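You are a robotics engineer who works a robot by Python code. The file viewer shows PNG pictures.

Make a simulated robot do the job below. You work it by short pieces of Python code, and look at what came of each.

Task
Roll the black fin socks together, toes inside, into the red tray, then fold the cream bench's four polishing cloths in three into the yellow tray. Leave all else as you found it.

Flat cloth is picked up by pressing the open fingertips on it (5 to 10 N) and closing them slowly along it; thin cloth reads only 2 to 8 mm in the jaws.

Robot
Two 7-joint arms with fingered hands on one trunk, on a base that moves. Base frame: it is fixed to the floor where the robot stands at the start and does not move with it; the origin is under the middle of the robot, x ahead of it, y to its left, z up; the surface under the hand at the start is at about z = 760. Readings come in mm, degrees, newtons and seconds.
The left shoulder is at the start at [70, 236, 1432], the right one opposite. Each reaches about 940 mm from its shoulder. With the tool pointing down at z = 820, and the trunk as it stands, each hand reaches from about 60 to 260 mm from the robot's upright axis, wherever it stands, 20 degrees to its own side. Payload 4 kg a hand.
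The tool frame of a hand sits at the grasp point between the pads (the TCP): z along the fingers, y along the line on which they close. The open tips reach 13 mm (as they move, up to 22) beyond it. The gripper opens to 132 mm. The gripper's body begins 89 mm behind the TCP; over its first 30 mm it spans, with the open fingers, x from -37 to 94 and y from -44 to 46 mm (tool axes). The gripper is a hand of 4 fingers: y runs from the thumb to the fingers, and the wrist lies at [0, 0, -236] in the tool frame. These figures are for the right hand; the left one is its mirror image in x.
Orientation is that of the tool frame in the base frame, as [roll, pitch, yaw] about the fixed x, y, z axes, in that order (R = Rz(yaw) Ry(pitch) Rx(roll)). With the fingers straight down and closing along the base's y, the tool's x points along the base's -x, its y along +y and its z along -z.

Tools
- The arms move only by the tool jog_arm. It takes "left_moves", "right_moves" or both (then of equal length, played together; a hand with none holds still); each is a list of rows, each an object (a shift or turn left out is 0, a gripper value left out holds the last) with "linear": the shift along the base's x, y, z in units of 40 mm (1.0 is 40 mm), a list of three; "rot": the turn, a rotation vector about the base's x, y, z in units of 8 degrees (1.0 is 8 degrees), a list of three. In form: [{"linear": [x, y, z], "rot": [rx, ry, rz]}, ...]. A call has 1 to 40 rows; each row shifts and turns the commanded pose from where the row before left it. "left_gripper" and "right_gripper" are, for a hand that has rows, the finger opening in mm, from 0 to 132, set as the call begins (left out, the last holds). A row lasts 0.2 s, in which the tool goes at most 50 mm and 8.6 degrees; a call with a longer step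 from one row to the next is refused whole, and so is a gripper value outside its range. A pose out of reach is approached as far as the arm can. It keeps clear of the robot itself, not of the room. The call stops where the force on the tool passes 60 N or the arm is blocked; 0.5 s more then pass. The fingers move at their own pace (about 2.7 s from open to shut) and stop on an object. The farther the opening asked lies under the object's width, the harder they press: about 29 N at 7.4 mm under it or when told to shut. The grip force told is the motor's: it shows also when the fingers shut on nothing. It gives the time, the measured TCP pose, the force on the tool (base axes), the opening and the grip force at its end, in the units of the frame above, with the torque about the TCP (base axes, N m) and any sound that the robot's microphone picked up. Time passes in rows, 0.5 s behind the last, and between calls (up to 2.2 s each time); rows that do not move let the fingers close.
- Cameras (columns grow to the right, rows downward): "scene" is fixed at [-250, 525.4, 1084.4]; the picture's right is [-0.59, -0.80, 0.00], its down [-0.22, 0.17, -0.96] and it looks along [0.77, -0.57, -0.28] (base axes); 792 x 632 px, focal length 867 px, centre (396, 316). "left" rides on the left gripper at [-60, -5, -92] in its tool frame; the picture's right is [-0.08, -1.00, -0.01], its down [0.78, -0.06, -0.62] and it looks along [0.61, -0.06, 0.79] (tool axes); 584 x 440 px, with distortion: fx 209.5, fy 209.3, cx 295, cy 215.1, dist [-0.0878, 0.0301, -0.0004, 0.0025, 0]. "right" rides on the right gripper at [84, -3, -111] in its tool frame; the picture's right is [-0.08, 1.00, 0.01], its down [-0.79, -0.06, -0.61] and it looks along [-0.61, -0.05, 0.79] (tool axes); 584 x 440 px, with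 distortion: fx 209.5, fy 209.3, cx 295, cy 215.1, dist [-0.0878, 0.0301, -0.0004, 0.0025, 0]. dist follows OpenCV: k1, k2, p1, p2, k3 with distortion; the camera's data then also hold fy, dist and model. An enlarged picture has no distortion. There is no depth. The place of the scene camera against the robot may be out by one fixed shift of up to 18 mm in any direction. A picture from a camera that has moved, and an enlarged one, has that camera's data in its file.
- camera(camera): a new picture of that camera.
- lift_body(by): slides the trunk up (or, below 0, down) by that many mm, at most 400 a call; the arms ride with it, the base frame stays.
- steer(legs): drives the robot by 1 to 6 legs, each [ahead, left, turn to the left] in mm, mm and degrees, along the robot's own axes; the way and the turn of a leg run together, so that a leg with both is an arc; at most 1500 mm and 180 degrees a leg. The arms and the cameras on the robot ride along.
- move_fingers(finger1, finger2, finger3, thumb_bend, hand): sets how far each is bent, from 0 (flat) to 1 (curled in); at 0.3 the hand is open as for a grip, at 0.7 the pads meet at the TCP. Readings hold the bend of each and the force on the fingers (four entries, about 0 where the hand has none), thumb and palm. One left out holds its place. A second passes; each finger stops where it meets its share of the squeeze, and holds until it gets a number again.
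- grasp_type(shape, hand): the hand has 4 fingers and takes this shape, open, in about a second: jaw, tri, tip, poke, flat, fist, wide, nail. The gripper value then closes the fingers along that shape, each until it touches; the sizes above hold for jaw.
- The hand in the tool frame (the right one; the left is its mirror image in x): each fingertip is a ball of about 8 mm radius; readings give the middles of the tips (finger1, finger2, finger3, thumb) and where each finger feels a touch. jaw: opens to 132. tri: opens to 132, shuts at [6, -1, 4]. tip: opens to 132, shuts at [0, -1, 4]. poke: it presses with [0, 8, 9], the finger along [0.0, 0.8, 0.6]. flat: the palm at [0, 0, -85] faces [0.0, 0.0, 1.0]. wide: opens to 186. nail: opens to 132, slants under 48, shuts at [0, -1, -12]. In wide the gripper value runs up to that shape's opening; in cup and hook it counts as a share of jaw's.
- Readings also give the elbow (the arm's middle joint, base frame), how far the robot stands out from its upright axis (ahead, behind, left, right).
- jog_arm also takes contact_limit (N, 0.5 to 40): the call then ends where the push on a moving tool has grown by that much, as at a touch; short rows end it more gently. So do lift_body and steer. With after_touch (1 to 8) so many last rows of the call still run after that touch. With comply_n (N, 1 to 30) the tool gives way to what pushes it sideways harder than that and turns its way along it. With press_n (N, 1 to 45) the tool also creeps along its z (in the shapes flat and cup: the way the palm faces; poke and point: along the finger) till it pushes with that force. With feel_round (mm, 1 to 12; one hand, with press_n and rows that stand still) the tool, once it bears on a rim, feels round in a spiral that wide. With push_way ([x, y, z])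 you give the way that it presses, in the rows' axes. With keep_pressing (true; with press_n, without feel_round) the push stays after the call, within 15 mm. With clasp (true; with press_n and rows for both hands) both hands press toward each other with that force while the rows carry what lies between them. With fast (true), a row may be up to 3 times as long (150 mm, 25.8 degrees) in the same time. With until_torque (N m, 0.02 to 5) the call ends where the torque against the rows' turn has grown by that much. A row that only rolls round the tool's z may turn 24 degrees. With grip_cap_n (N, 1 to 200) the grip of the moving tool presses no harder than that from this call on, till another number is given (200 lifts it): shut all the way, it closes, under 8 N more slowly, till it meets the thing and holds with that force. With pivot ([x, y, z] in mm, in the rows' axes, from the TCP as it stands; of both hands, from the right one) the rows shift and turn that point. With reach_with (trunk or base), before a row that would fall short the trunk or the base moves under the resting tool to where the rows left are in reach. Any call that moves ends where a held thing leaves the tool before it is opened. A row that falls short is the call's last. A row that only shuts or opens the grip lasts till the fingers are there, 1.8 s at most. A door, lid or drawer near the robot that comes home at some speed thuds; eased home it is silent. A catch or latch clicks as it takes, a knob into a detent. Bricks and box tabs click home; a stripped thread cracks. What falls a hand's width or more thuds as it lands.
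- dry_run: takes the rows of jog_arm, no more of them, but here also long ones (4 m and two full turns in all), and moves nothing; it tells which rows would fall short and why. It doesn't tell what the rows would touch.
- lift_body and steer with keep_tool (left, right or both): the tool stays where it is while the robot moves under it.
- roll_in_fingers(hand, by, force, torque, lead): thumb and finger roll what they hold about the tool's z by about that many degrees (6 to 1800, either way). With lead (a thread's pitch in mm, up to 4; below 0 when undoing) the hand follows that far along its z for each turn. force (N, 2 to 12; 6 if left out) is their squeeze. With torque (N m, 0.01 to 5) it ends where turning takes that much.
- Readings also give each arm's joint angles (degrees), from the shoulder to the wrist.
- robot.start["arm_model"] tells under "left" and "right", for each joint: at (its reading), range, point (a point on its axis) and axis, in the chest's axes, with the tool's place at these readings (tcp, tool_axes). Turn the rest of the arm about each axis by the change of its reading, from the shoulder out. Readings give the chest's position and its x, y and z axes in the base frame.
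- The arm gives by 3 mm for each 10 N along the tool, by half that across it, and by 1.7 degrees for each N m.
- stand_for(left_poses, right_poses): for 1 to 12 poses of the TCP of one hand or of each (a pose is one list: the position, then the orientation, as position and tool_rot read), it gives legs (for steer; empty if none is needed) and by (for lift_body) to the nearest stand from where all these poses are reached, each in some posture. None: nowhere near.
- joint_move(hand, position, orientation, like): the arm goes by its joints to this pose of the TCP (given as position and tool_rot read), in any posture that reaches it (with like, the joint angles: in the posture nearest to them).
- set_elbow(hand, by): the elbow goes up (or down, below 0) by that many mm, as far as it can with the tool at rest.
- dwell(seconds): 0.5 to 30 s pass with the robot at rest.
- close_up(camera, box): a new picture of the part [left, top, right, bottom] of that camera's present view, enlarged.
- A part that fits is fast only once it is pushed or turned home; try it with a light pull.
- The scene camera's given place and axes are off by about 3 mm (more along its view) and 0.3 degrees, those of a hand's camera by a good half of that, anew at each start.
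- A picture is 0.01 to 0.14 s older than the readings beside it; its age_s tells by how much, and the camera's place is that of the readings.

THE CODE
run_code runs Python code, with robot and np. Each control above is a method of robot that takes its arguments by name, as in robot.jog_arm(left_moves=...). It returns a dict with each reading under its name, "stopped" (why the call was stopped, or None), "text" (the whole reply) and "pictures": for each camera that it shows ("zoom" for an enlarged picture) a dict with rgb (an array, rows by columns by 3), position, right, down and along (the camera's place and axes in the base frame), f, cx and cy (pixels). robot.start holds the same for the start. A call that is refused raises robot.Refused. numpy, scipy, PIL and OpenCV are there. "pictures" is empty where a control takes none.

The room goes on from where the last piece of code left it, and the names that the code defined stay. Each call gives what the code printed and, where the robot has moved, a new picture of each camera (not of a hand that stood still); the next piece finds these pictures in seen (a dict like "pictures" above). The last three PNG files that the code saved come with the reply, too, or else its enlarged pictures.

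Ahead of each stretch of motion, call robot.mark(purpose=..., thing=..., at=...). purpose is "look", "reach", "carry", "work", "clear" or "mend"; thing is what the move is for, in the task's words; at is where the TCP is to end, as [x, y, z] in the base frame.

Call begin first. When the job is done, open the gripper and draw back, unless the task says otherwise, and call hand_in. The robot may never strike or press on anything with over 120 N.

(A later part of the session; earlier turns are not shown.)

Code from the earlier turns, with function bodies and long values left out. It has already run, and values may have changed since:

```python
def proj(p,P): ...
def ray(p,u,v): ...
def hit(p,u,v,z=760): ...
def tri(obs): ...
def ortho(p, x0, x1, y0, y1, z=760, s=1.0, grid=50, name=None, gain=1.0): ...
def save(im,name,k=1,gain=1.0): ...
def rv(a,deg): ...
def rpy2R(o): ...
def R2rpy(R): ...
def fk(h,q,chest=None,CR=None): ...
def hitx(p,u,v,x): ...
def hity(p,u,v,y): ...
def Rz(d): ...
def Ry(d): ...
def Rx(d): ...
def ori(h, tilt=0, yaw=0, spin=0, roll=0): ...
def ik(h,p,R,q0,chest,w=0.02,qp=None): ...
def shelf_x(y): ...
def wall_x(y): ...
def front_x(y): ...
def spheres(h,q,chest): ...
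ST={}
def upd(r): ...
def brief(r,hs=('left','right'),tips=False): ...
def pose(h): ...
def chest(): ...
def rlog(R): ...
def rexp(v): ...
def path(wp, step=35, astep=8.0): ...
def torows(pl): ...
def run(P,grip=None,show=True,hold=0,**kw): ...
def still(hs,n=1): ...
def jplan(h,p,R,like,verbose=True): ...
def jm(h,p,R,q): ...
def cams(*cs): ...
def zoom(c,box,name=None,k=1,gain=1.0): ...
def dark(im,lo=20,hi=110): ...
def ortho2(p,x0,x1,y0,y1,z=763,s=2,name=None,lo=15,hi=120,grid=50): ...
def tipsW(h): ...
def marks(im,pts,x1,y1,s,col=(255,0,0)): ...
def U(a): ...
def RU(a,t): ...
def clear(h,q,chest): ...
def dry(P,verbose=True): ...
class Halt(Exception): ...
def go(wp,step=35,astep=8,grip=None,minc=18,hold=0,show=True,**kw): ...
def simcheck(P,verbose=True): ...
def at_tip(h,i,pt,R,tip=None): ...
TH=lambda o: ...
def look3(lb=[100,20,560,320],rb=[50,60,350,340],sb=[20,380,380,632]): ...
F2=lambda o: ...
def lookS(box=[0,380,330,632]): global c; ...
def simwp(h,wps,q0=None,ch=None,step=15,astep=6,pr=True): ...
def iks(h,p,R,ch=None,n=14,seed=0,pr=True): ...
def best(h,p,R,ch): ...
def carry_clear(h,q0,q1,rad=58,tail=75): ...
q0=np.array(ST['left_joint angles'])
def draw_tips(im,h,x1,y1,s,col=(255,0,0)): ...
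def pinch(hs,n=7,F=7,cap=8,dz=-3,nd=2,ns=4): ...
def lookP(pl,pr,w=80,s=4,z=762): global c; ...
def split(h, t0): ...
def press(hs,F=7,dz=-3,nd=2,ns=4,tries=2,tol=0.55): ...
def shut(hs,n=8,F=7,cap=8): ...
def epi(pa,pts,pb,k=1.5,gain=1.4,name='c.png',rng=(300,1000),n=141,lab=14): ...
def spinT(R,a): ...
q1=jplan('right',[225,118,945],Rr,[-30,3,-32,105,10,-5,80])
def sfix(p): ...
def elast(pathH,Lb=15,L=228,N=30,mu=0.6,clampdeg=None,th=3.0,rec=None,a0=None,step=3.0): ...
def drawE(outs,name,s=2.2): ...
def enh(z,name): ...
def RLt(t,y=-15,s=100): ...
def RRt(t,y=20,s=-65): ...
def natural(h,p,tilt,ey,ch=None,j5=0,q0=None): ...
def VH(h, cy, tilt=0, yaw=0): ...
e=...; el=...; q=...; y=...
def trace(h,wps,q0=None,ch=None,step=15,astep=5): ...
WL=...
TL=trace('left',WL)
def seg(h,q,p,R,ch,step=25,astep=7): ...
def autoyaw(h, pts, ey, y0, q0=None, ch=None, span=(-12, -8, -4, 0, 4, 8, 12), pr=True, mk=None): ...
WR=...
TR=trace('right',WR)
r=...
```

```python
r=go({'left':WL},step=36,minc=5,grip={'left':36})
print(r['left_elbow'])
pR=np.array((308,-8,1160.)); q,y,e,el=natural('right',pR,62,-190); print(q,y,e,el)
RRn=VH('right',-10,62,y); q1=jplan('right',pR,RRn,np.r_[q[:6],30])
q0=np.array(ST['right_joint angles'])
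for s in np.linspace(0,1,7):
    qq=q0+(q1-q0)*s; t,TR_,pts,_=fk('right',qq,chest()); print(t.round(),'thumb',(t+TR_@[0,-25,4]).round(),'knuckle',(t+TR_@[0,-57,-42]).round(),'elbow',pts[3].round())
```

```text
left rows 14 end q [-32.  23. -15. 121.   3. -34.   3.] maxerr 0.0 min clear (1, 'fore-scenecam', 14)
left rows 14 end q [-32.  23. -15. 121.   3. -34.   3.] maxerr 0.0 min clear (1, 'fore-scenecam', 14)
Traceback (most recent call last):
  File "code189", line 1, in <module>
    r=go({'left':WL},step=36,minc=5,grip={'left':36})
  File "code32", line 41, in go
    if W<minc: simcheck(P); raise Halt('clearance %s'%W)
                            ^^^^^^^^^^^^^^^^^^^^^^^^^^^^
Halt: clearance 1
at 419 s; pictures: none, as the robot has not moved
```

```python
WL=autoyaw('left',[((365,185,1215),-10,64),((310,222,1145),-10,61),((278,245,1060),-15,54),((275,265,950),-25,50)],385,-23,span=(-4,-2,0,2,4))
r=go({'left':WL},step=36,minc=5,grip={'left':36})
print(r['left_elbow'])
pR=np.array((308,-8,1160.)); q,y,e,el=natural('right',pR,62,-190); print(q,y,e,el)
RRn=VH('right',-10,62,y); q1=jplan('right',pR,RRn,np.r_[q[:6],30])
q0=np.array(ST['right_joint angles'])
for s in np.linspace(0,1,7):
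    qq=q0+(q1-q0)*s; t,TR_,pts,_=fk('right',qq,chest()); print(t.round(),'thumb',(t+TR_@[0,-25,4]).round(),'knuckle',(t+TR_@[0,-57,-42]).round(),'elbow',pts[3].round())
```

```text
left [ 365.  185. 1215.] tilt 64 yaw -21 [ -4.   7. -18. 138. -12. -67.  26.] err 0.0 elbow y 346 386 386 (120, 'fore-scenecam')
left [ 310.  222. 1145.] tilt 61 yaw -19 [-21.  13. -17. 141.  -2. -56.  16.] err 0.0 elbow y 399 423 423 (35, 'fore-scenecam')
left [ 278.  245. 1060.] tilt 54 yaw -15 [-29.  14. -19. 136.   8. -50.   0.] err 0.0 elbow y 424 426 426 (25, 'fore-scenecam')
left [275. 265. 950.] tilt 50 yaw -11 [-28.  16. -21. 120.  12. -39.  -9.] err 0.0 elbow y 430 438 438 (16, 'fore-scenecam')
left rows 13 end q [-28.  16. -21. 120.  12. -39.  -9.] maxerr 0.0 min clear (16, 'fore-scenecam', 13)
left p [275.3, 264.9, 949.6] o [131.1, -10.7, 69.9] F [0.2, 0.0, 0.3] open 36.4 g 0.0 q [-29.5, 10.4, -16.7, 120.2, 8.2, -39.2, -13.2] ff [0.0, 0.1, 0.0, 0.1, 0.0, 0.0]
t 422.5 chest [-168.6, 119.1, 1453.5] base [-168.6, 118.2, -0.2]
[-243.9, 409.1, 1140.2]
[-21.8  13.6 -15.1 143.   -0.5 -56.3  -4.5] 16.065262125498005 2.523722478323198 [-197.6 -190.1 1127.2]
right q [-25.5  -9.   -2.  143.  -21.3 -56.7  27.4] err 2.1 0.2 clear (37, 'fore-rwall', np.float64(0.0)) tip zmin 1128 arm-arm 241 mid [ 406.4  -83.6 1198.9] [ 382.3  -56.2 1184.2] [ 350.5  -31.6 1171.3]
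[ 424. -114. 1217.] thumb [ 412. -111. 1195.] knuckle [ 356. -106. 1198.] elbow [  13. -233. 1145.]
[ 413.  -93. 1204.] thumb [ 401.  -90. 1182.] knuckle [ 346.  -86. 1184.] elbow [ -22. -205. 1125.]
[ 399.  -74. 1194.] thumb [ 388.  -70. 1171.] knuckle [ 332.  -67. 1171.] elbow [ -61. -176. 1112.]
[ 382.  -56. 1184.] thumb [ 372.  -51. 1162.] knuckle [ 316.  -50. 1160.] elbow [-101. -148. 1106.]
[ 362.  -40. 1175.] thumb [ 352.  -34. 1153.] knuckle [ 296.  -33. 1150.] elbow [-142. -119. 1108.]
[ 338.  -24. 1167.] thumb [ 328.  -16. 1145.] knuckle [ 272.  -17. 1141.] elbow [-181.  -90. 1116.]
[ 310.   -8. 1159.] thumb [ 300.    1. 1137.] knuckle [ 244.   -1. 1133.] elbow [-219.  -61. 1131.]
at 422 s; pictures: scene, left
```

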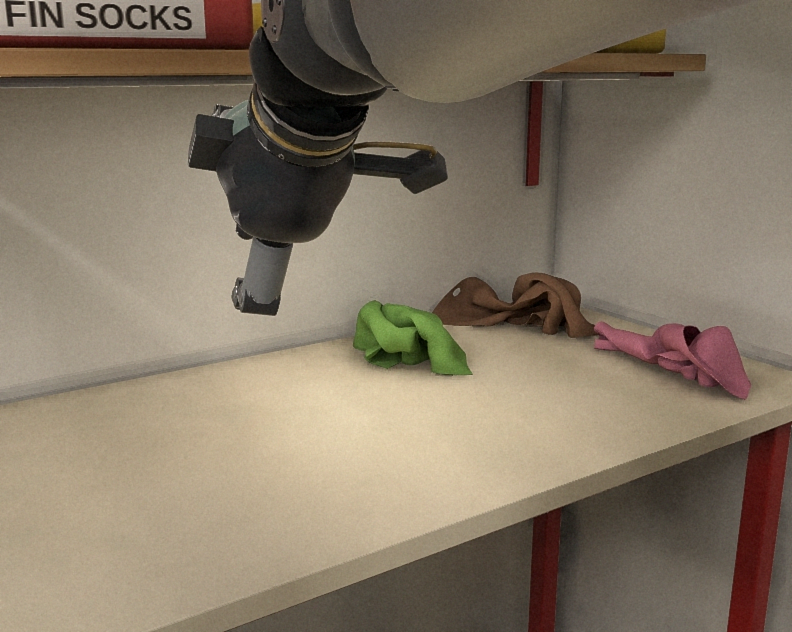

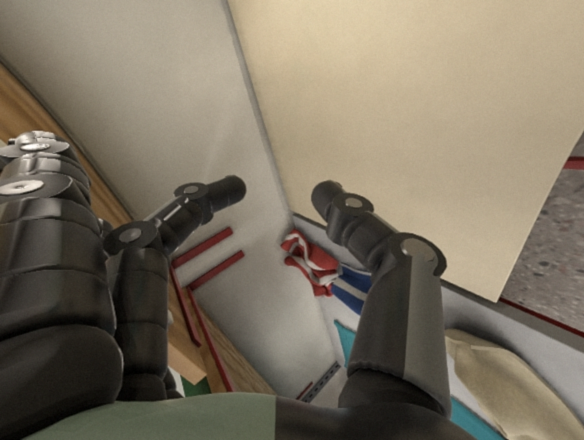

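```python
pR=np.array((320,-12,1158.)); q,y,e,el=natural('right',pR,63,-190); print(q,y,e,el)
RRn=VH('right',-10,63,y); q1=jplan('right',pR,RRn,np.r_[q[:6],28])
assert e<0.5 and q1[1]>5
r=jm('right',pR,RRn,q1); print(r['right_elbow'])
WR=autoyaw('right',[((290,-10,1110),-10,57),((270,-10,1040),-10,51),((270,-20,960),-10,46),((305,-42,885),-10,44)],-185,round(y),span=(-6,-4,-2,0,2,4))
TR=trace('right',WR)
if min(o[2] for o in TR)>-255:
    r=go({'right':WR},step=32,minc=5)
    print(r['right_elbow'])
    c=cams('right'); ortho(c['right'],380,620,-150,60,z=770,s=3.5,gain=1.2,grid=20,name='o.png')
```

```text
[-20.7  13.5 -14.8 141.6   0.  -55.3   0. ] 15.192059995039278 2.5579538487363607e-13 [-191.4 -190.  1125.4]
right q [-20.9  12.8 -14.3 141.6  -0.7 -55.3  32.8] err 0.0 0.0 clear (37, 'fore-rwall', np.float64(0.0)) tip zmin 1127 arm-arm 246 mid [ 407.1  -99.1 1196.1] [ 385.2  -76.2 1179.5] [ 356.6  -46.7 1166.8]
right p [319.6, -12.0, 1157.5] o [119.4, -22.3, 93.0] F [-0.4, 0.0, 0.1] open 31.7 g 0.0 q [-20.9, 12.9, -14.7, 141.6, 0.0, -55.2, 32.4] ff [0.0, 0.1, 0.0, 0.0, 0.0, 0.0]
t 425.1 chest [-170.0, 119.5, 1454.0] base [-168.6, 118.2, -0.2]
[-194.0, -185.9, 1126.0]
right [ 290.  -10. 1110.] tilt 57 yaw 15 [-26.  12. -17. 140.   5. -55.  26.] err 0.0 elbow y -183 -178 -178 (92, 'fore-rwall')
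right [ 270.  -10. 1040.] tilt 51 yaw 17 [-29.  14. -16. 134.  -0. -51.  32.] err 0.0 elbow y -190 -183 -190 (80, 'fore-rwall')
right [270. -20. 960.] tilt 46 yaw 15 [-28.  13. -16. 123.   2. -47.  30.] err 0.0 elbow y -190 -186 -186 (84, 'fore-rwall')
right [305. -42. 885.] tilt 44 yaw 13 [-21.  12. -15. 107.  -1. -40.  32.] err 0.0 elbow y -186 -183 -183 (87, 'fore-rwall')
right rows 11 end q [-21.  13. -15. 107.  -1. -40.  32.] maxerr 0.0 min clear (79, 'fore-rwall', 5)
right p [305.8, -41.8, 885.3] o [138.2, -16.1, 86.3] F [-0.1, 0.0, 0.4] open 31.6 g 0.1 q [-20.6, 12.7, -14.5, 107.1, -1.8, -39.7, 32.2] ff [0.0, 0.0, 0.1, 0.1, 0.1, 0.0]
t 427.7 chest [-169.5, 119.3, 1454.0] base [-168.6, 118.2, -0.2]
[-192.9, -185.0, 1125.0]
at 428 s; pictures: scene, right, o.png
```

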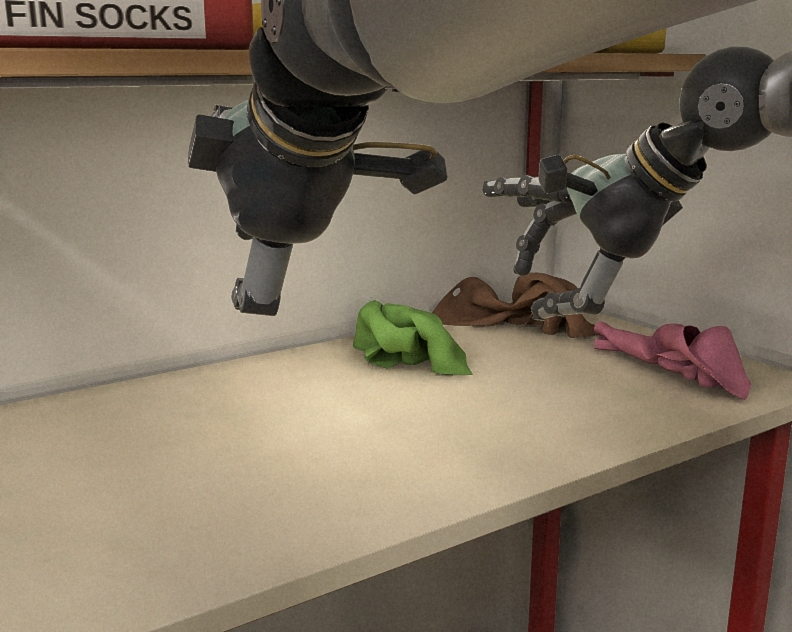

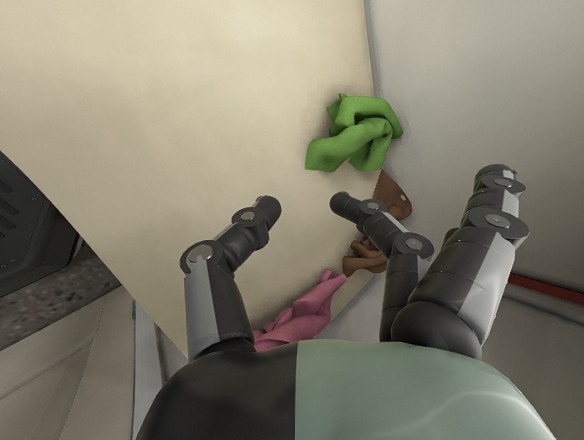

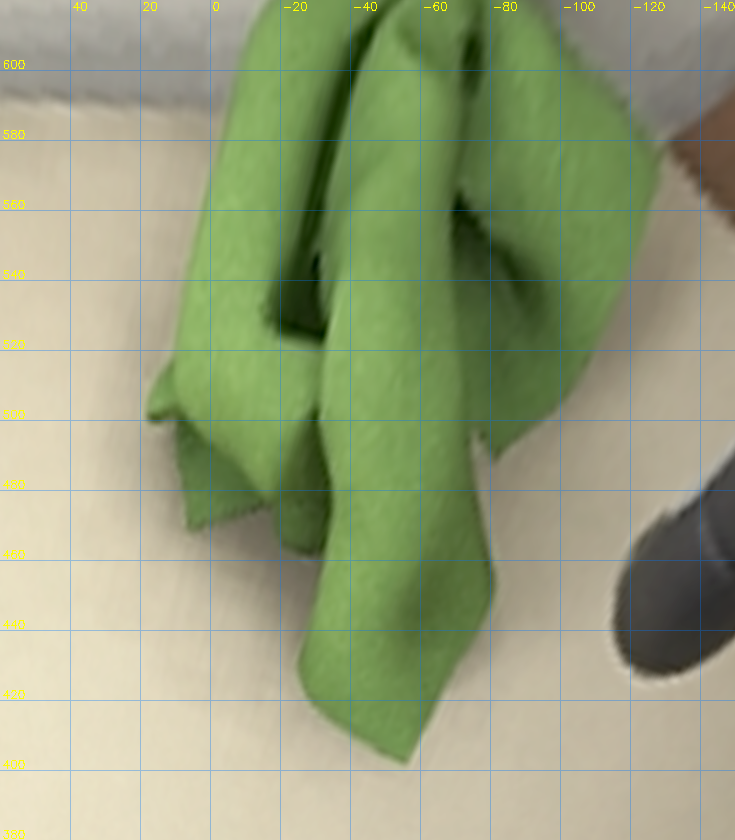

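```python
zr=zoom('right',[290,85,420,183],'r.png',k=1.3,gain=1.3); zg=zoom('scene',[410,305,490,385],'g.png',gain=1.5)
print(zr['rgb'].shape,zg['rgb'].shape)
```

```text
(443, 584, 3) (632, 792, 3)
at 428 s; pictures: r.png, g.png
```

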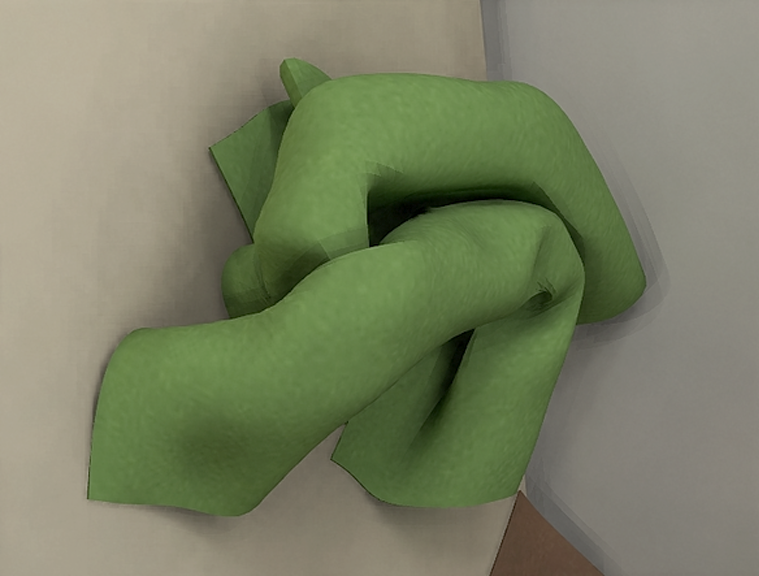

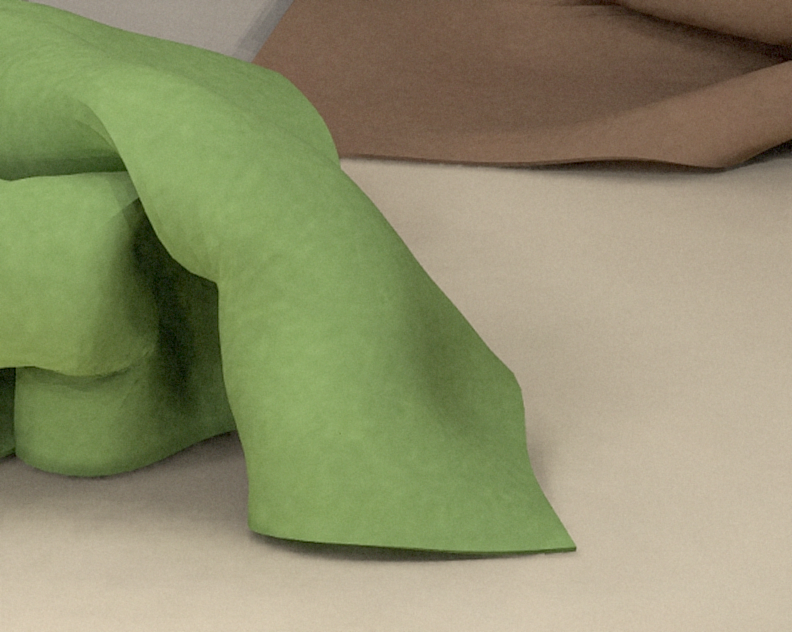

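```python
G=sfix(zg); k=1.3
for n,a,b in (('corner',(576,548),(88,498)),('rbend',(517,377),(243,516)),('lbend',(252,528),(125,337)),('kink',(218,281),(265,312))):
    print(n,tri([(G,*a),(zr,b[0]/k,b[1]/k)]))
# how low can the tilt be there?
for t in (10,15,20,25,30):
    for cz in (1454,1400,1350):
        ch=chest().copy(); ch[2]=cz
        q,y,e,el=natural('right',np.array([420,-55,775.]),t,-185,ch=ch); print(t,cz,round(y),q.round(),round(e),clear('right',q,ch))
```

```text
corner (array([405.4, -57.8, 765.7]), [0.020851449240118405, 0.02085144924011591])
rbend (array([444.8, -80.4, 775.2]), [0.5924580107586228, 0.5924580107585972])
lbend (array([432.5, -25.8, 766.3]), [2.2083974492121308, 2.208397449212108])
kink (array([445.9, -28.7, 798.1]), [0.9611045143723745, 0.9611045143722766])
10 1454 -4 [ 28.  11. -32.  50. -33. -55. -14.] 1 (-9, 'fore-shelf')
10 1400 -17 [ 23.  10. -23.  63. -34. -70.  -7.] 1 (6, 'wrist-lamp')
10 1350 -31 [ 20.   6. -16.  73. -28. -83. -14.] 2 (7, 'wrist-lamp')
15 1454 -10 [ 24.  12. -35.  56. -24. -56.  -4.] 1 (14, 'wrist-lamp')
15 1400 -21 [ 20.  11. -27.  68. -23. -69.  -6.] 1 (13, 'wrist-lamp')
15 1350 -30 [ 18.   9. -23.  77. -20. -80. -11.] 1 (13, 'wrist-lamp')
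20 1454 -14 [ 21.  14. -38.  60. -14. -55.  -2.] 0 (27, 'wrist-lamp')
20 1400 -23 [ 18.  13. -33.  72. -12. -68.  -3.] 0 (26, 'wrist-lamp')
20 1350 -29 [ 17.  12. -30.  80. -10. -78.  -5.] 0 (24, 'wrist-lamp')
25 1454 -16 [ 20.  15. -43.  62.  -5. -54.  -1.] 0 (44, 'wrist-lamp')
25 1400 -24 [ 18.  15. -39.  73.  -1. -66.  -0.] 0 (41, 'wrist-lamp')
25 1350 -19 [ 14.  14. -31.  84.  -0. -72.  -0.] 0 (43, 'wrist-lamp')
30 1454 -4 [ 14.  14. -37.  66.   0. -46.   0.] 0 (62, 'cam-bench')
30 1400 -4 [  9.  14. -29.  79.   0. -55.   0.] 0 (64, 'palm-bench')
30 1350 -4 [  7.  14. -25.  88.   0. -63.   0.] 0 (64, 'palm-bench')
at 428 s; pictures: none, as the robot has not moved
```

```python
Rg=ori('right',21,8)
W=[((375,-50,835),spinT(ori('right',32,10),-30)),((420,-54,805),Rg),((429,-53,792),Rg)]
simwp('right',W+[((431,-53,775),Rg)])
r=go({'right':W},step=18,astep=8.4,grip={'right':50},minc=8)
print(r['right_elbow'],tipsW('right').round(1))
lookP(None,(430,-55),w=60,s=5,z=770); zg=zoom('scene',[400,290,520,400],'g.png',gain=1.5)
```

```text
[375. -50. 835.] q [ -5.  -4.  -2.  89.  -1. -52.  52.] err 0.0 (69, 'cam-lamp') aa 169 elbow [-101.  -91. 1106.]
[420. -54. 805.] q [ 10.  -9.   2.  70.  11. -58.  70.] err 0.0 (7, 'wrist-lamp') aa 212 elbow [ -10.  -63. 1122.]
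[429. -53. 792.] q [ 12.  -9.   3.  65.  10. -56.  70.] err 0.0 (9, 'wrist-lamp') aa 213 elbow [   4.  -64. 1126.]
[431. -53. 775.] q [ 14.  -9.   4.  60.   9. -52.  71.] err 0.0 (17, 'wrist-lamp') aa 213 elbow [  13.  -65. 1129.]
right rows 11 end q [ 12.  -9.   3.  65.  10. -56.  70.] maxerr 0.0 min clear (7, 'wrist-lamp', 10)
right rows 11 end q [ 12.  -9.   3.  65.  10. -56.  70.] maxerr 0.0 min clear (7, 'wrist-lamp', 10)
Traceback (most recent call last):
  File "code194", line 4, in <module>
    r=go({'right':W},step=18,astep=8.4,grip={'right':50},minc=8)
  File "code32", line 41, in go
    if W<minc: simcheck(P); raise Halt('clearance %s'%W)
                            ^^^^^^^^^^^^^^^^^^^^^^^^^^^^
Halt: clearance 7
at 428 s; pictures: none, as the robot has not moved
```

```python
Rg=spinT(ori('right',25,14),5)
W=[((375,-50,835),spinT(ori('right',36,15),-30)),((418,-54,803),spinT(ori('right',28,14),5)),((428,-53,790),Rg)]
simwp('right',W+[((431,-53,775),Rg)])
r=go({'right':W},step=18,astep=8.4,grip={'right':50},minc=12)
print(r['right_elbow'],tipsW('right').round(1))
lookP(None,(430,-55),w=60,s=5,z=770); zg=zoom('scene',[400,290,520,400],'g.png',gain=1.5)
```

```text
[375. -50. 835.] q [ -7.  -2.  -1.  89. -10. -47.  54.] err 0.0 (71, 'cam-lamp') aa 170 elbow [-109. -105. 1106.]
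[418. -54. 803.] q [  6.  -9.   7.  73.  -1. -52.  74.] err 0.0 (35, 'wrist-shelf') aa 229 elbow [ -34.  -66. 1116.]
[428. -53. 790.] q [ 10.  -8.   6.  66.   1. -52.  74.] err 0.0 (26, 'wrist-lamp') aa 227 elbow [  -9.  -70. 1121.]
[431. -53. 775.] q [ 12.  -8.   6.  62.   1. -49.  74.] err 0.0 (31, 'wrist-lamp') aa 227 elbow [  -0.  -72. 1123.]
right rows 11 end q [ 10.  -8.   6.  66.   1. -52.  74.] maxerr 0.0 min clear (26, 'wrist-lamp', 11)
right p [427.6, -52.3, 790.0] o [-177.3, -24.5, 8.4] F [0.3, 0.5, -0.3] open 49.1 g 0.1 q [9.9, -8.4, 5.8, 67.2, 1.0, -53.0, 73.8] ff [0.1, 0.1, 0.1, 0.1, 0.0, 0.0]
t 430.3 chest [-167.9, 119.7, 1453.2] base [-168.6, 118.2, -0.2]
[-11.0, -68.9, 1120.2] [[ 460.9 -152.3  807.3]
 [ 435.2  -84.   783.8]
 [ 418.3 -157.2  787.7]
 [ 423.4  -18.5  788.3]]
at 430 s; pictures: scene, right, c.png, g.png
```

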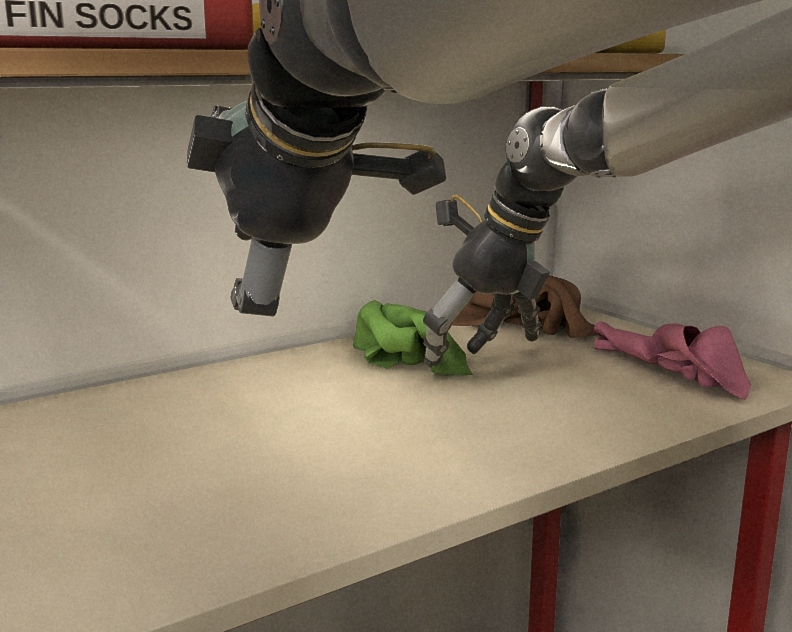

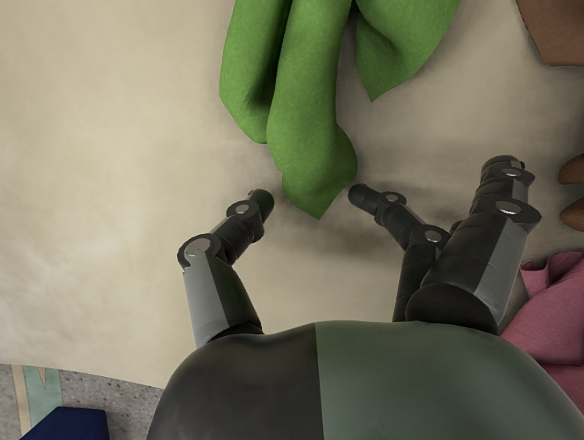

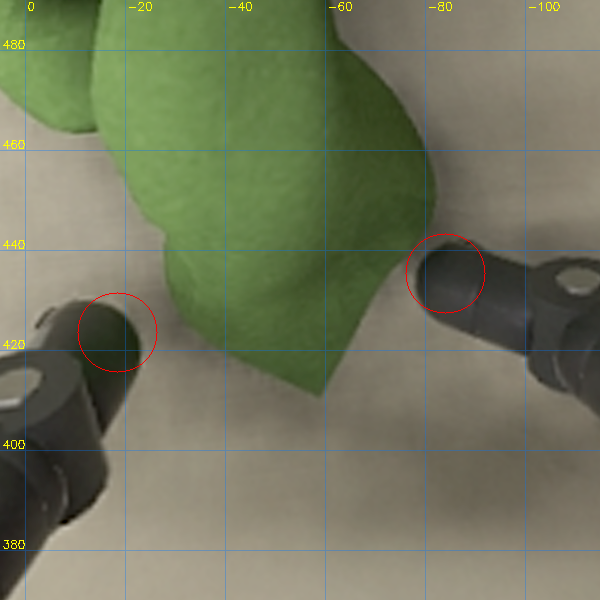

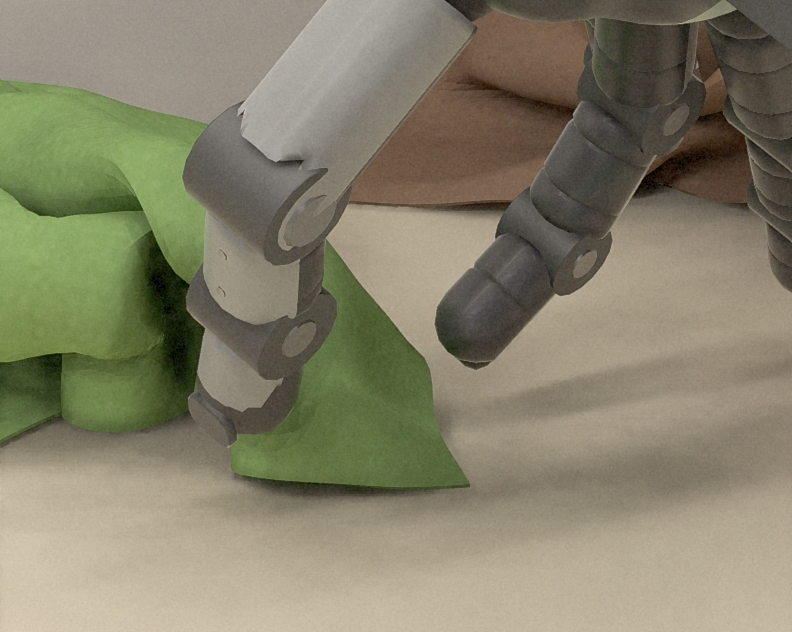

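```python
Rg=ori('right',24,12)
r=go({'right':[((432,-52,781),Rg)]},step=12,minc=12,show=False)
r=upd(robot.jog_arm(right_moves=[{'linear':[0,0,-0.06]}]*5,contact_limit=2.0)); brief(r,['right']); print(tipsW('right').round(1),ST['right_bend'])
r=upd(robot.move_fingers(hand='right',finger2=0.85,thumb_bend=0.85)); brief(r,['right'],tips=True); print(r['text'][-900:])
zg=zoom('scene',[400,290,520,400],'g.png',gain=1.5)
```

```text
STOPPED stopped in row 3 (right hand): the force on the tool changed by as much as was asked; the commanded pose now lies on the row's line, as far along as the tool got
right p [431.7, -52.3, 777.1] o [-180.0, -24.0, 12.0] F [0.0, 0.1, 0.2] open 49.3 g 0.0 q [11.7, -7.2, 3.5, 62.8, 2.2, -50.7, 72.3] ff [0.1, 0.0, 0.0, 0.0, 0.4, 0.0]
t 432.1 chest [-168.4, 119.6, 1453.2] base [-168.6, 118.2, -0.2]
[[ 469.3 -149.9  798.7]
 [ 440.7  -83.9  772.3]
 [ 426.9 -157.5  779.4]
 [ 426.   -18.8  773.9]] [0.01, 0.55, 0.01, 0.55]
right p [431.7, -52.4, 777.2] o [179.9, -24.1, 12.0] F [0.1, 0.3, -0.1] open 100.9 g 0.1 q [11.6, -7.2, 3.5, 62.8, 2.3, -50.6, 72.3] ff [0.0, 0.0, 0.0, 0.1, 0.0, 0.0]
   tips [[23.8, 103.3, -13.0], [-0.4, 16.3, 2.0], [-23.3, 101.9, -12.9], [0.8, -11.1, -2.0]] [0.01, 0.66, 0.01, 0.65] fingers
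t 433.4 chest [-168.5, 119.7, 1453.2] base [-168.6, 118.2, -0.2]
ngles: [-29.6, 10.4, -16.7, 120.3, 8.2, -39.3, -13.2]
left_elbow: [-244.0, 409.0, 1140.0]
right_position: [431.7, -52.4, 777.2]
right_tool_rot: [179.9, -24.1, 12.0]
right_wrist_force: [0.1, 0.3, -0.1]
right_mean force: [0.04, 0.35, -0.05]
right_ft_torque: [-0.05, 0.0, -0.02]
right_opening: 100.9
right_gripper_force: 0.1
right_shape: fingers
right_bend: [0.01, 0.66, 0.01, 0.65]
right_finger forces: [0.0, 0.0, 0.0, 0.1, 0.0, 0.0]
right_fingertips: [[23.8, 103.3, -13.0], [-0.4, 16.3, 2.0], [-23.3, 101.9, -12.9], [0.8, -11.1, -2.0]]
right_joint angles: [11.6, -7.2, 3.5, 62.8, 2.3, -50.6, 72.3]
right_elbow: [-1.0, -74.9, 1122.0]
trunk travel left (down, up): [-933.0, 7.0]
robot x, y, heading: [-168.6, 118.2, -0.2]
stands out: [650.0, 290.0, 360.0, 300.0]
chest position: [-168.5, 119.7, 1453.2]
chest axes: [[1.0, -0.0007, -0.0018], [0.0007, 1.0, -0.0002], [0.0018, 0.0002, 1.0]]
stops so far: 2
at 434 s; pictures: scene, right, g.png
```

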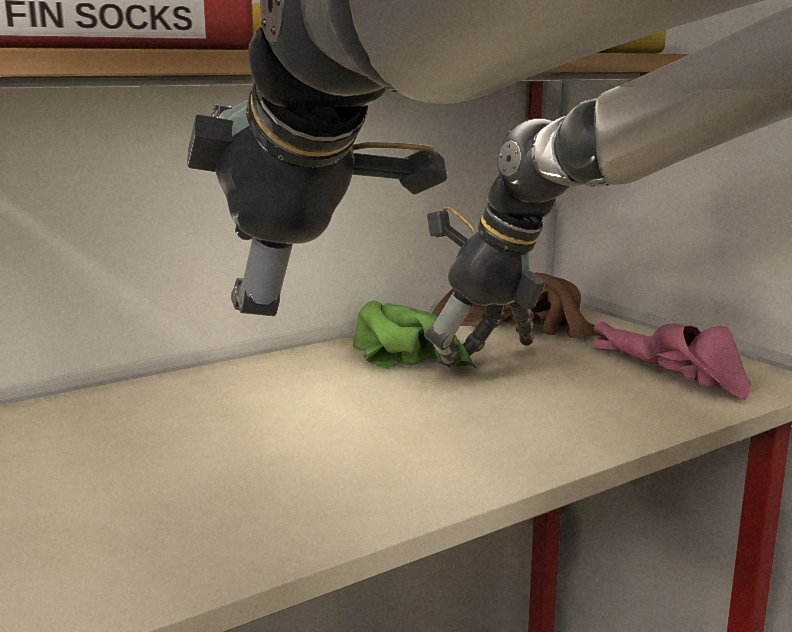

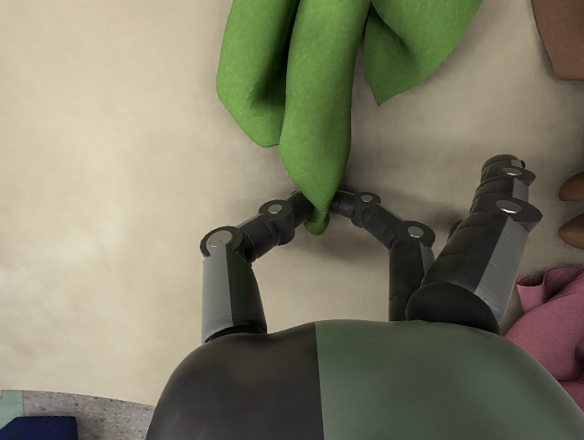

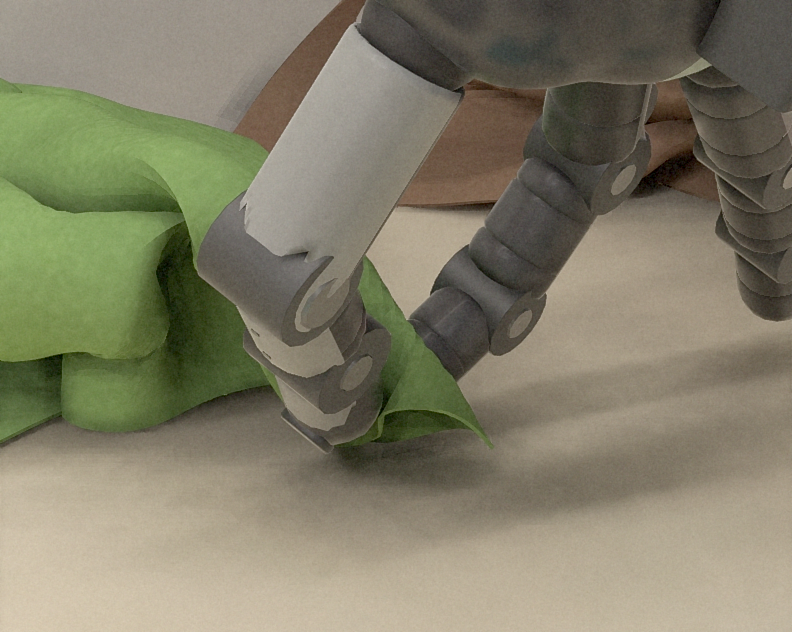

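```python
r=upd(robot.dwell(seconds=0.5)); brief(r,['right'],tips=True)
zg=zoom('scene',[400,290,520,400],'g.png',gain=1.5); z=zoom('right',[250,130,400,250],'r.png',gain=1.5)
```

```text
right p [431.7, -52.3, 777.2] o [179.9, -24.1, 12.0] F [0.0, 0.3, -0.1] open 93.7 g 0.0 q [11.6, -7.2, 3.5, 62.8, 2.3, -50.6, 72.3] ff [0.0, 0.1, 0.0, 0.0, 0.1, 0.0]
   tips [[23.8, 103.3, -13.0], [-0.4, 14.0, 1.4], [-23.3, 101.9, -12.9], [0.6, -2.8, -2.5]] [0.01, 0.68, 0.01, 0.72] fingers
t 434.3 chest [-168.5, 119.7, 1453.2] base [-168.6, 118.2, -0.2]
at 435 s; pictures: scene, right, g.png, r.png
```

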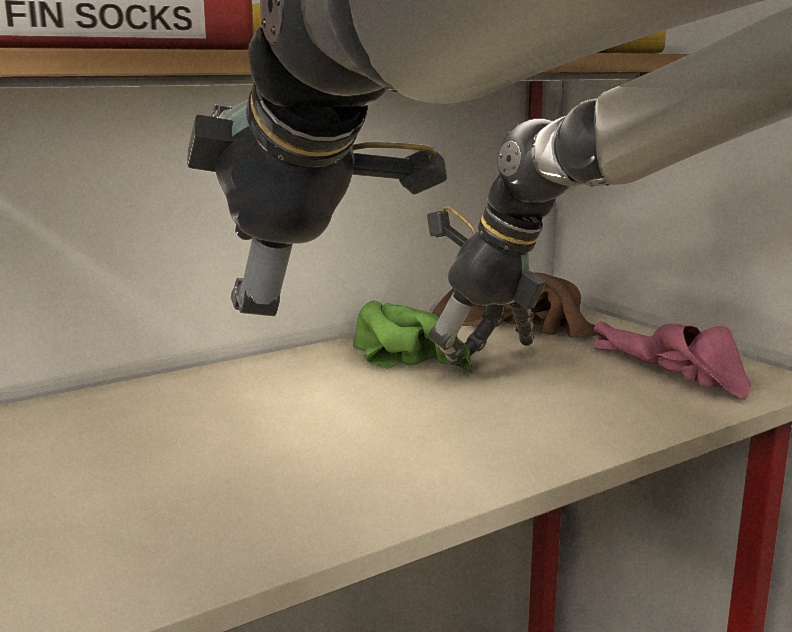

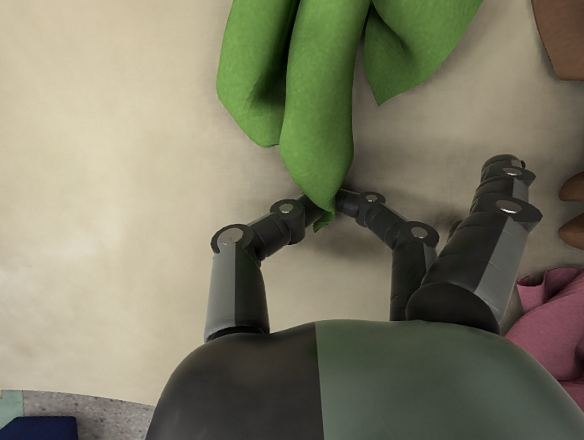

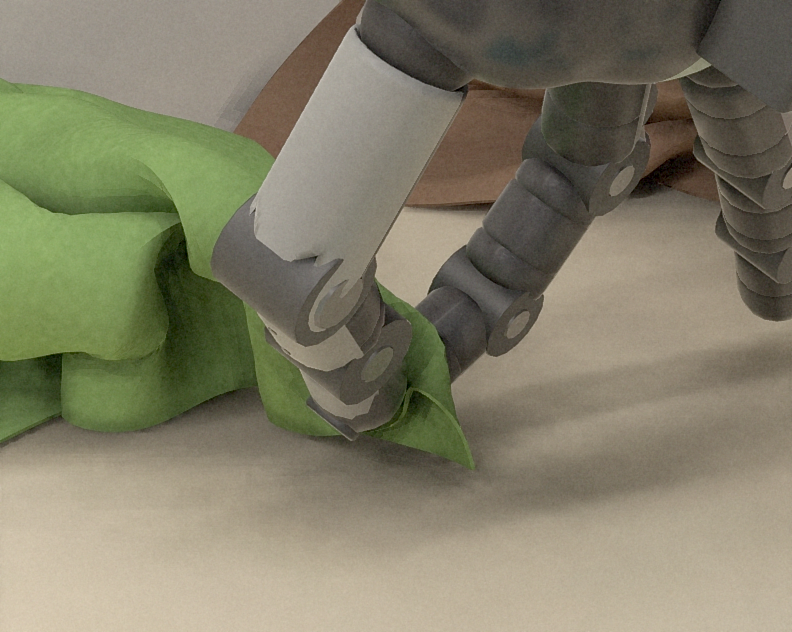

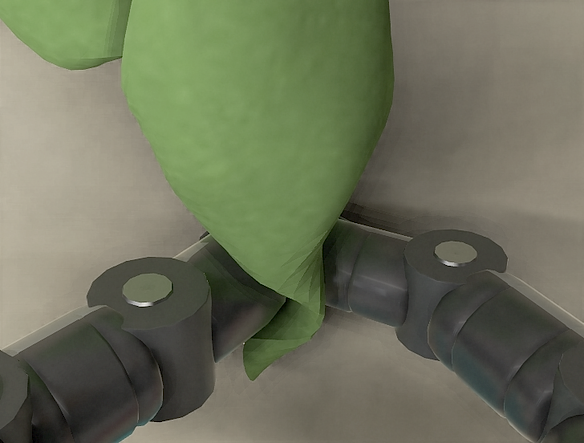

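```python
robot.mark(purpose='carry',thing='green polishing cloth',at=[260,0,1090])
r=go({'right':[((431,-52,780),None),((418,-50,800),ori('right',29,13)),((398,-47,825),ori('right',34,15))]},step=9,minc=12)
brief(r,['right'],tips=True)
zg=zoom('scene',[370,250,540,400],'g.png',gain=1.5)
```

```text
right rows 8 end q [ -2.  -9.   6.  83.  -7. -49.  72.] maxerr 0.0 min clear (29, 'wrist-lamp', 1)
right p [397.8, -46.6, 825.4] o [179.8, -33.6, 15.2] F [0.2, 0.3, 0.0] open 80.0 g 0.1 q [-1.4, -9.5, 6.3, 83.1, -5.8, -49.3, 71.0] ff [0.0, 0.0, 0.0, 0.0, 0.0, 0.0]
t 437.6 chest [-169.3, 119.6, 1453.2] base [-168.6, 118.2, -0.2]
right p [397.8, -46.6, 825.4] o [179.8, -33.6, 15.2] F [0.2, 0.3, 0.0] open 80.0 g 0.1 q [-1.4, -9.5, 6.3, 83.1, -5.8, -49.3, 71.0] ff [0.0, 0.0, 0.0, 0.0, 0.0, 0.0]
   tips [[23.8, 103.3, -13.0], [-0.2, 24.8, 0.6], [-23.3, 101.9, -12.9], [-0.2, 10.3, -10.9]] [0.01, 0.61, 0.01, 0.83] fingers
t 437.6 chest [-169.3, 119.6, 1453.2] base [-168.6, 118.2, -0.2]
at 438 s; pictures: scene, right, g.png
```

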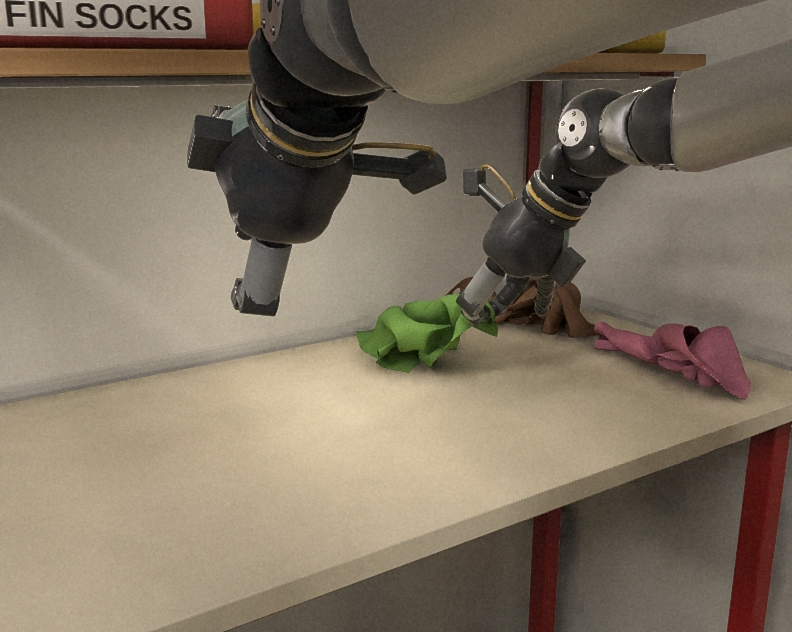

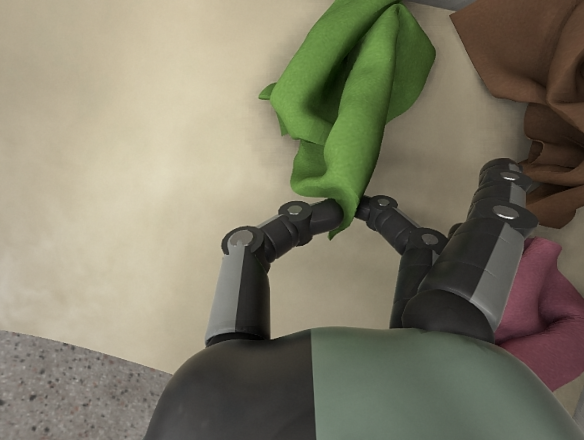

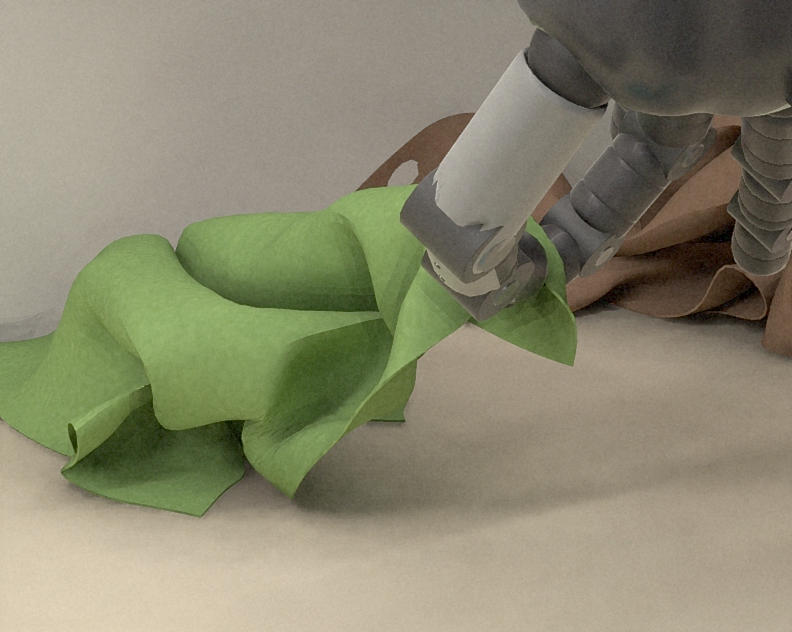

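```python
WR=autoyaw('right',[((335,-35,880),-50,38),((280,-15,960),-15,42),((258,0,1035),15,48),((262,10,1105),40,56)],-185,16,span=(-4,-2,0,2,4,6))
TR=trace('right',WR); print(TR)
if min(o[2] for o in TR)>-255:
    r=go({'right':WR},step=24,minc=12); brief(r,['right'],tips=True); print(r['right_elbow'])
    zg=zoom('scene',[380,20,680,480],'g.png',gain=1.5)
```

```text
right [335. -35. 880.] tilt 38 yaw 12 [-15.  -1.  -6. 103.  -3. -50.  58.] err 0.0 elbow y -108 -71 -108 (57, 'cam-shelf')
right [280. -15. 960.] tilt 42 yaw 16 [-23.  14. -17. 122.  -1. -54.  39.] err 0.0 elbow y -189 -124 -189 (81, 'fore-rwall')
right [ 258.    0. 1035.] tilt 48 yaw 12 [-23.  21. -34. 134.  32. -56.  -9.] err 0.0 elbow y -223 -202 -223 (47, 'fore-rwall')
right [ 262.   10. 1105.] tilt 56 yaw 10 [-22.  15. -41. 141.  50. -51. -56.] err 0.0 elbow y -214 -188 -188 (82, 'fore-rwall')
[(array([-15.,  -1.,  -6., 103.,  -3., -50.,  58.]), np.float64(0.0), -109, -68, -109), (array([-23.,  14., -17., 122.,  -1., -54.,  39.]), np.float64(0.0), -190, -119, -190), (array([-23.,  21., -34., 134.,  32., -56.,  -9.]), np.float64(0.0), -225, -199, -225), (array([-21.,  16., -41., 141.,  51., -51., -56.]), np.float64(0.0), -220, -192, -192)]
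right rows 17 end q [-22.  16. -41. 141.  50. -51. -56.] maxerr 0.0 min clear (45, 'fore-rwall', 12)
right p [262.5, 9.7, 1105.5] o [128.0, 24.2, 118.4] F [0.1, -0.3, 0.3] open 78.7 g 0.0 q [-15.7, 22.2, -47.4, 141.6, 57.4, -52.7, -52.9] ff [0.0, 0.1, 0.0, 0.1, 0.0, 0.0]
t 442.1 chest [-170.2, 119.3, 1453.3] base [-168.6, 118.2, -0.2]
right p [262.5, 9.7, 1105.5] o [128.0, 24.2, 118.4] F [0.1, -0.3, 0.3] open 78.7 g 0.0 q [-15.7, 22.2, -47.4, 141.6, 57.4, -52.7, -52.9] ff [0.0, 0.1, 0.0, 0.1, 0.0, 0.0]
   tips [[23.8, 103.3, -13.0], [-0.2, 24.8, 0.6], [-23.3, 101.9, -12.9], [0.1, 12.3, -13.5]] [0.01, 0.61, 0.01, 0.84] fingers
t 442.1 chest [-170.2, 119.3, 1453.3] base [-168.6, 118.2, -0.2]
[-171.0, -226.0, 1130.0]
at 442 s; pictures: scene, right, g.png
```

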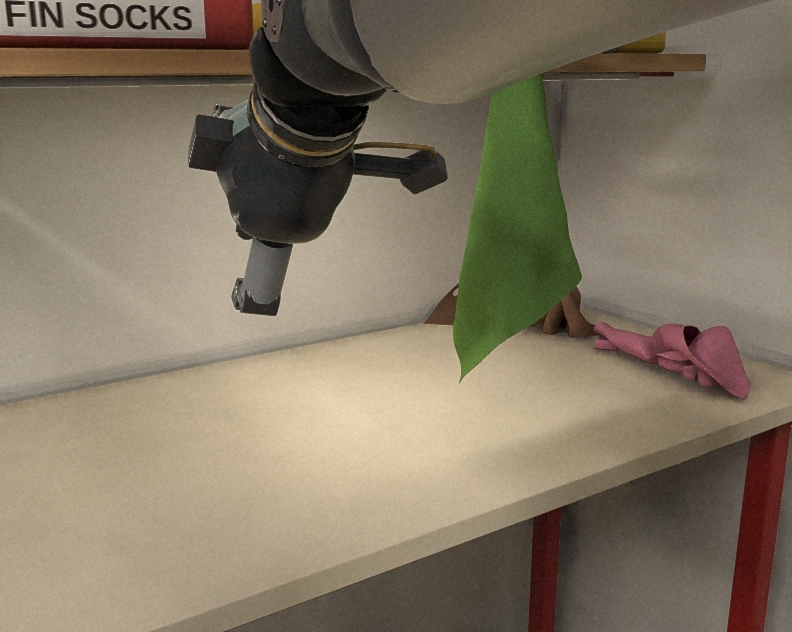

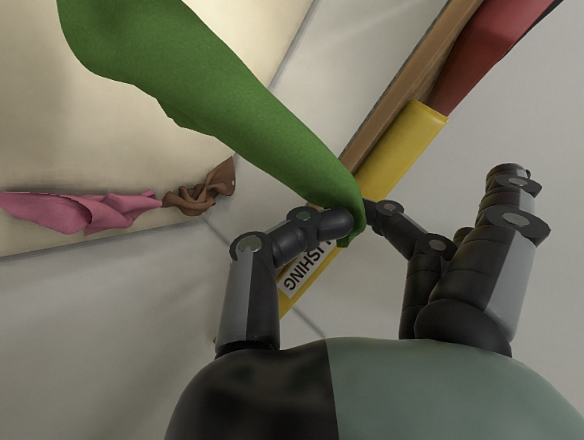

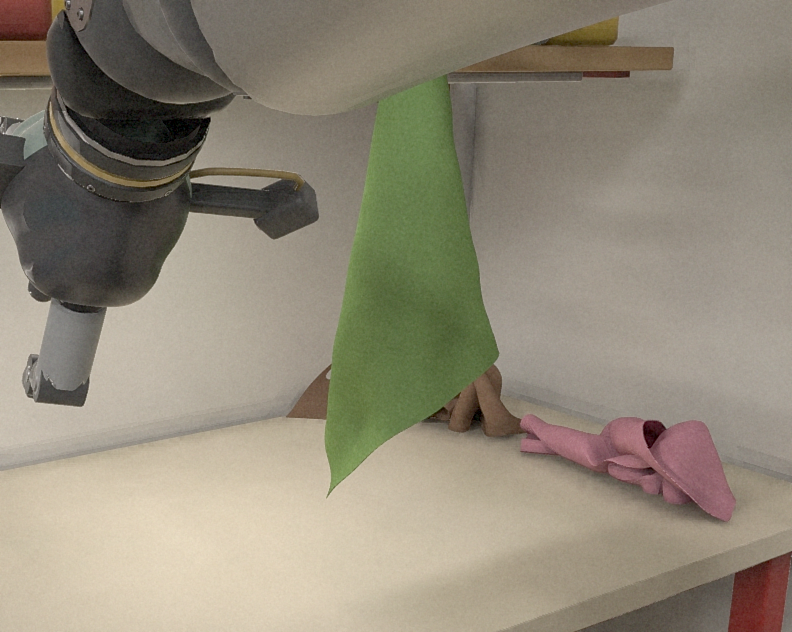

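```python
pR=np.array((272,15,1112.)); q,y,e,el=natural('right',pR,55,-190); print(q,y,e,el)
RRn=VH('right',170,55,y); q1=jplan('right',pR,RRn,np.r_[q[:6],-140])
assert e<0.5 and q1[1]>5 and q1[6]>-168
robot.mark(purpose='work',thing='green polishing cloth',at=[272,15,1112])
r=jm('right',pR,RRn,q1); print(r['right_elbow'],r['right_bend'])
r=upd(robot.dwell(seconds=0.8))
zg=zoom('scene',[380,60,680,440],'g.png',gain=1.5)
```

```text
[-25.8  13.9 -18.5 142.1   0.  -58.4   0. ] 19.987180310437772 6.355287432313019e-14 [-222.5 -190.  1134.9]
right q [ -25.5   14.8  -19.1  142.1    0.7  -58.4 -144.9] err 0.0 0.0 clear (44, 'fore-rwall', np.float64(0.0)) tip zmin 1028 arm-arm 172 mid [ 273.9   18.2 1119.9] [ 279.6   21.9 1125.2] [ 279.    21.  1122.6]
Traceback (most recent call last):
  File "code200", line 5, in <module>
    r=jm('right',pR,RRn,q1); print(r['right_elbow'],r['right_bend'])
  File "code13", line 13, in jm
    r=upd(robot.joint_move(hand=h,position=[float(x) for x in p],orientation=[float(x) for x in R2rpy(R)],like=[float(x) for x in q])); brief(r,[h]); return r
          ~~~~~~~~~~~~~~~~^^^^^^^^^^^^^^^^^^^^^^^^^^^^^^^^^^^^^^^^^^^^^^^^^^^^^^^^^^^^^^^^^^^^^^^^^^^^^^^^^^^^^^^^^^^^^^^^^^^^^^^^^^^
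Refused: it found no way there; nothing moved
at 443 s; pictures: scene
```

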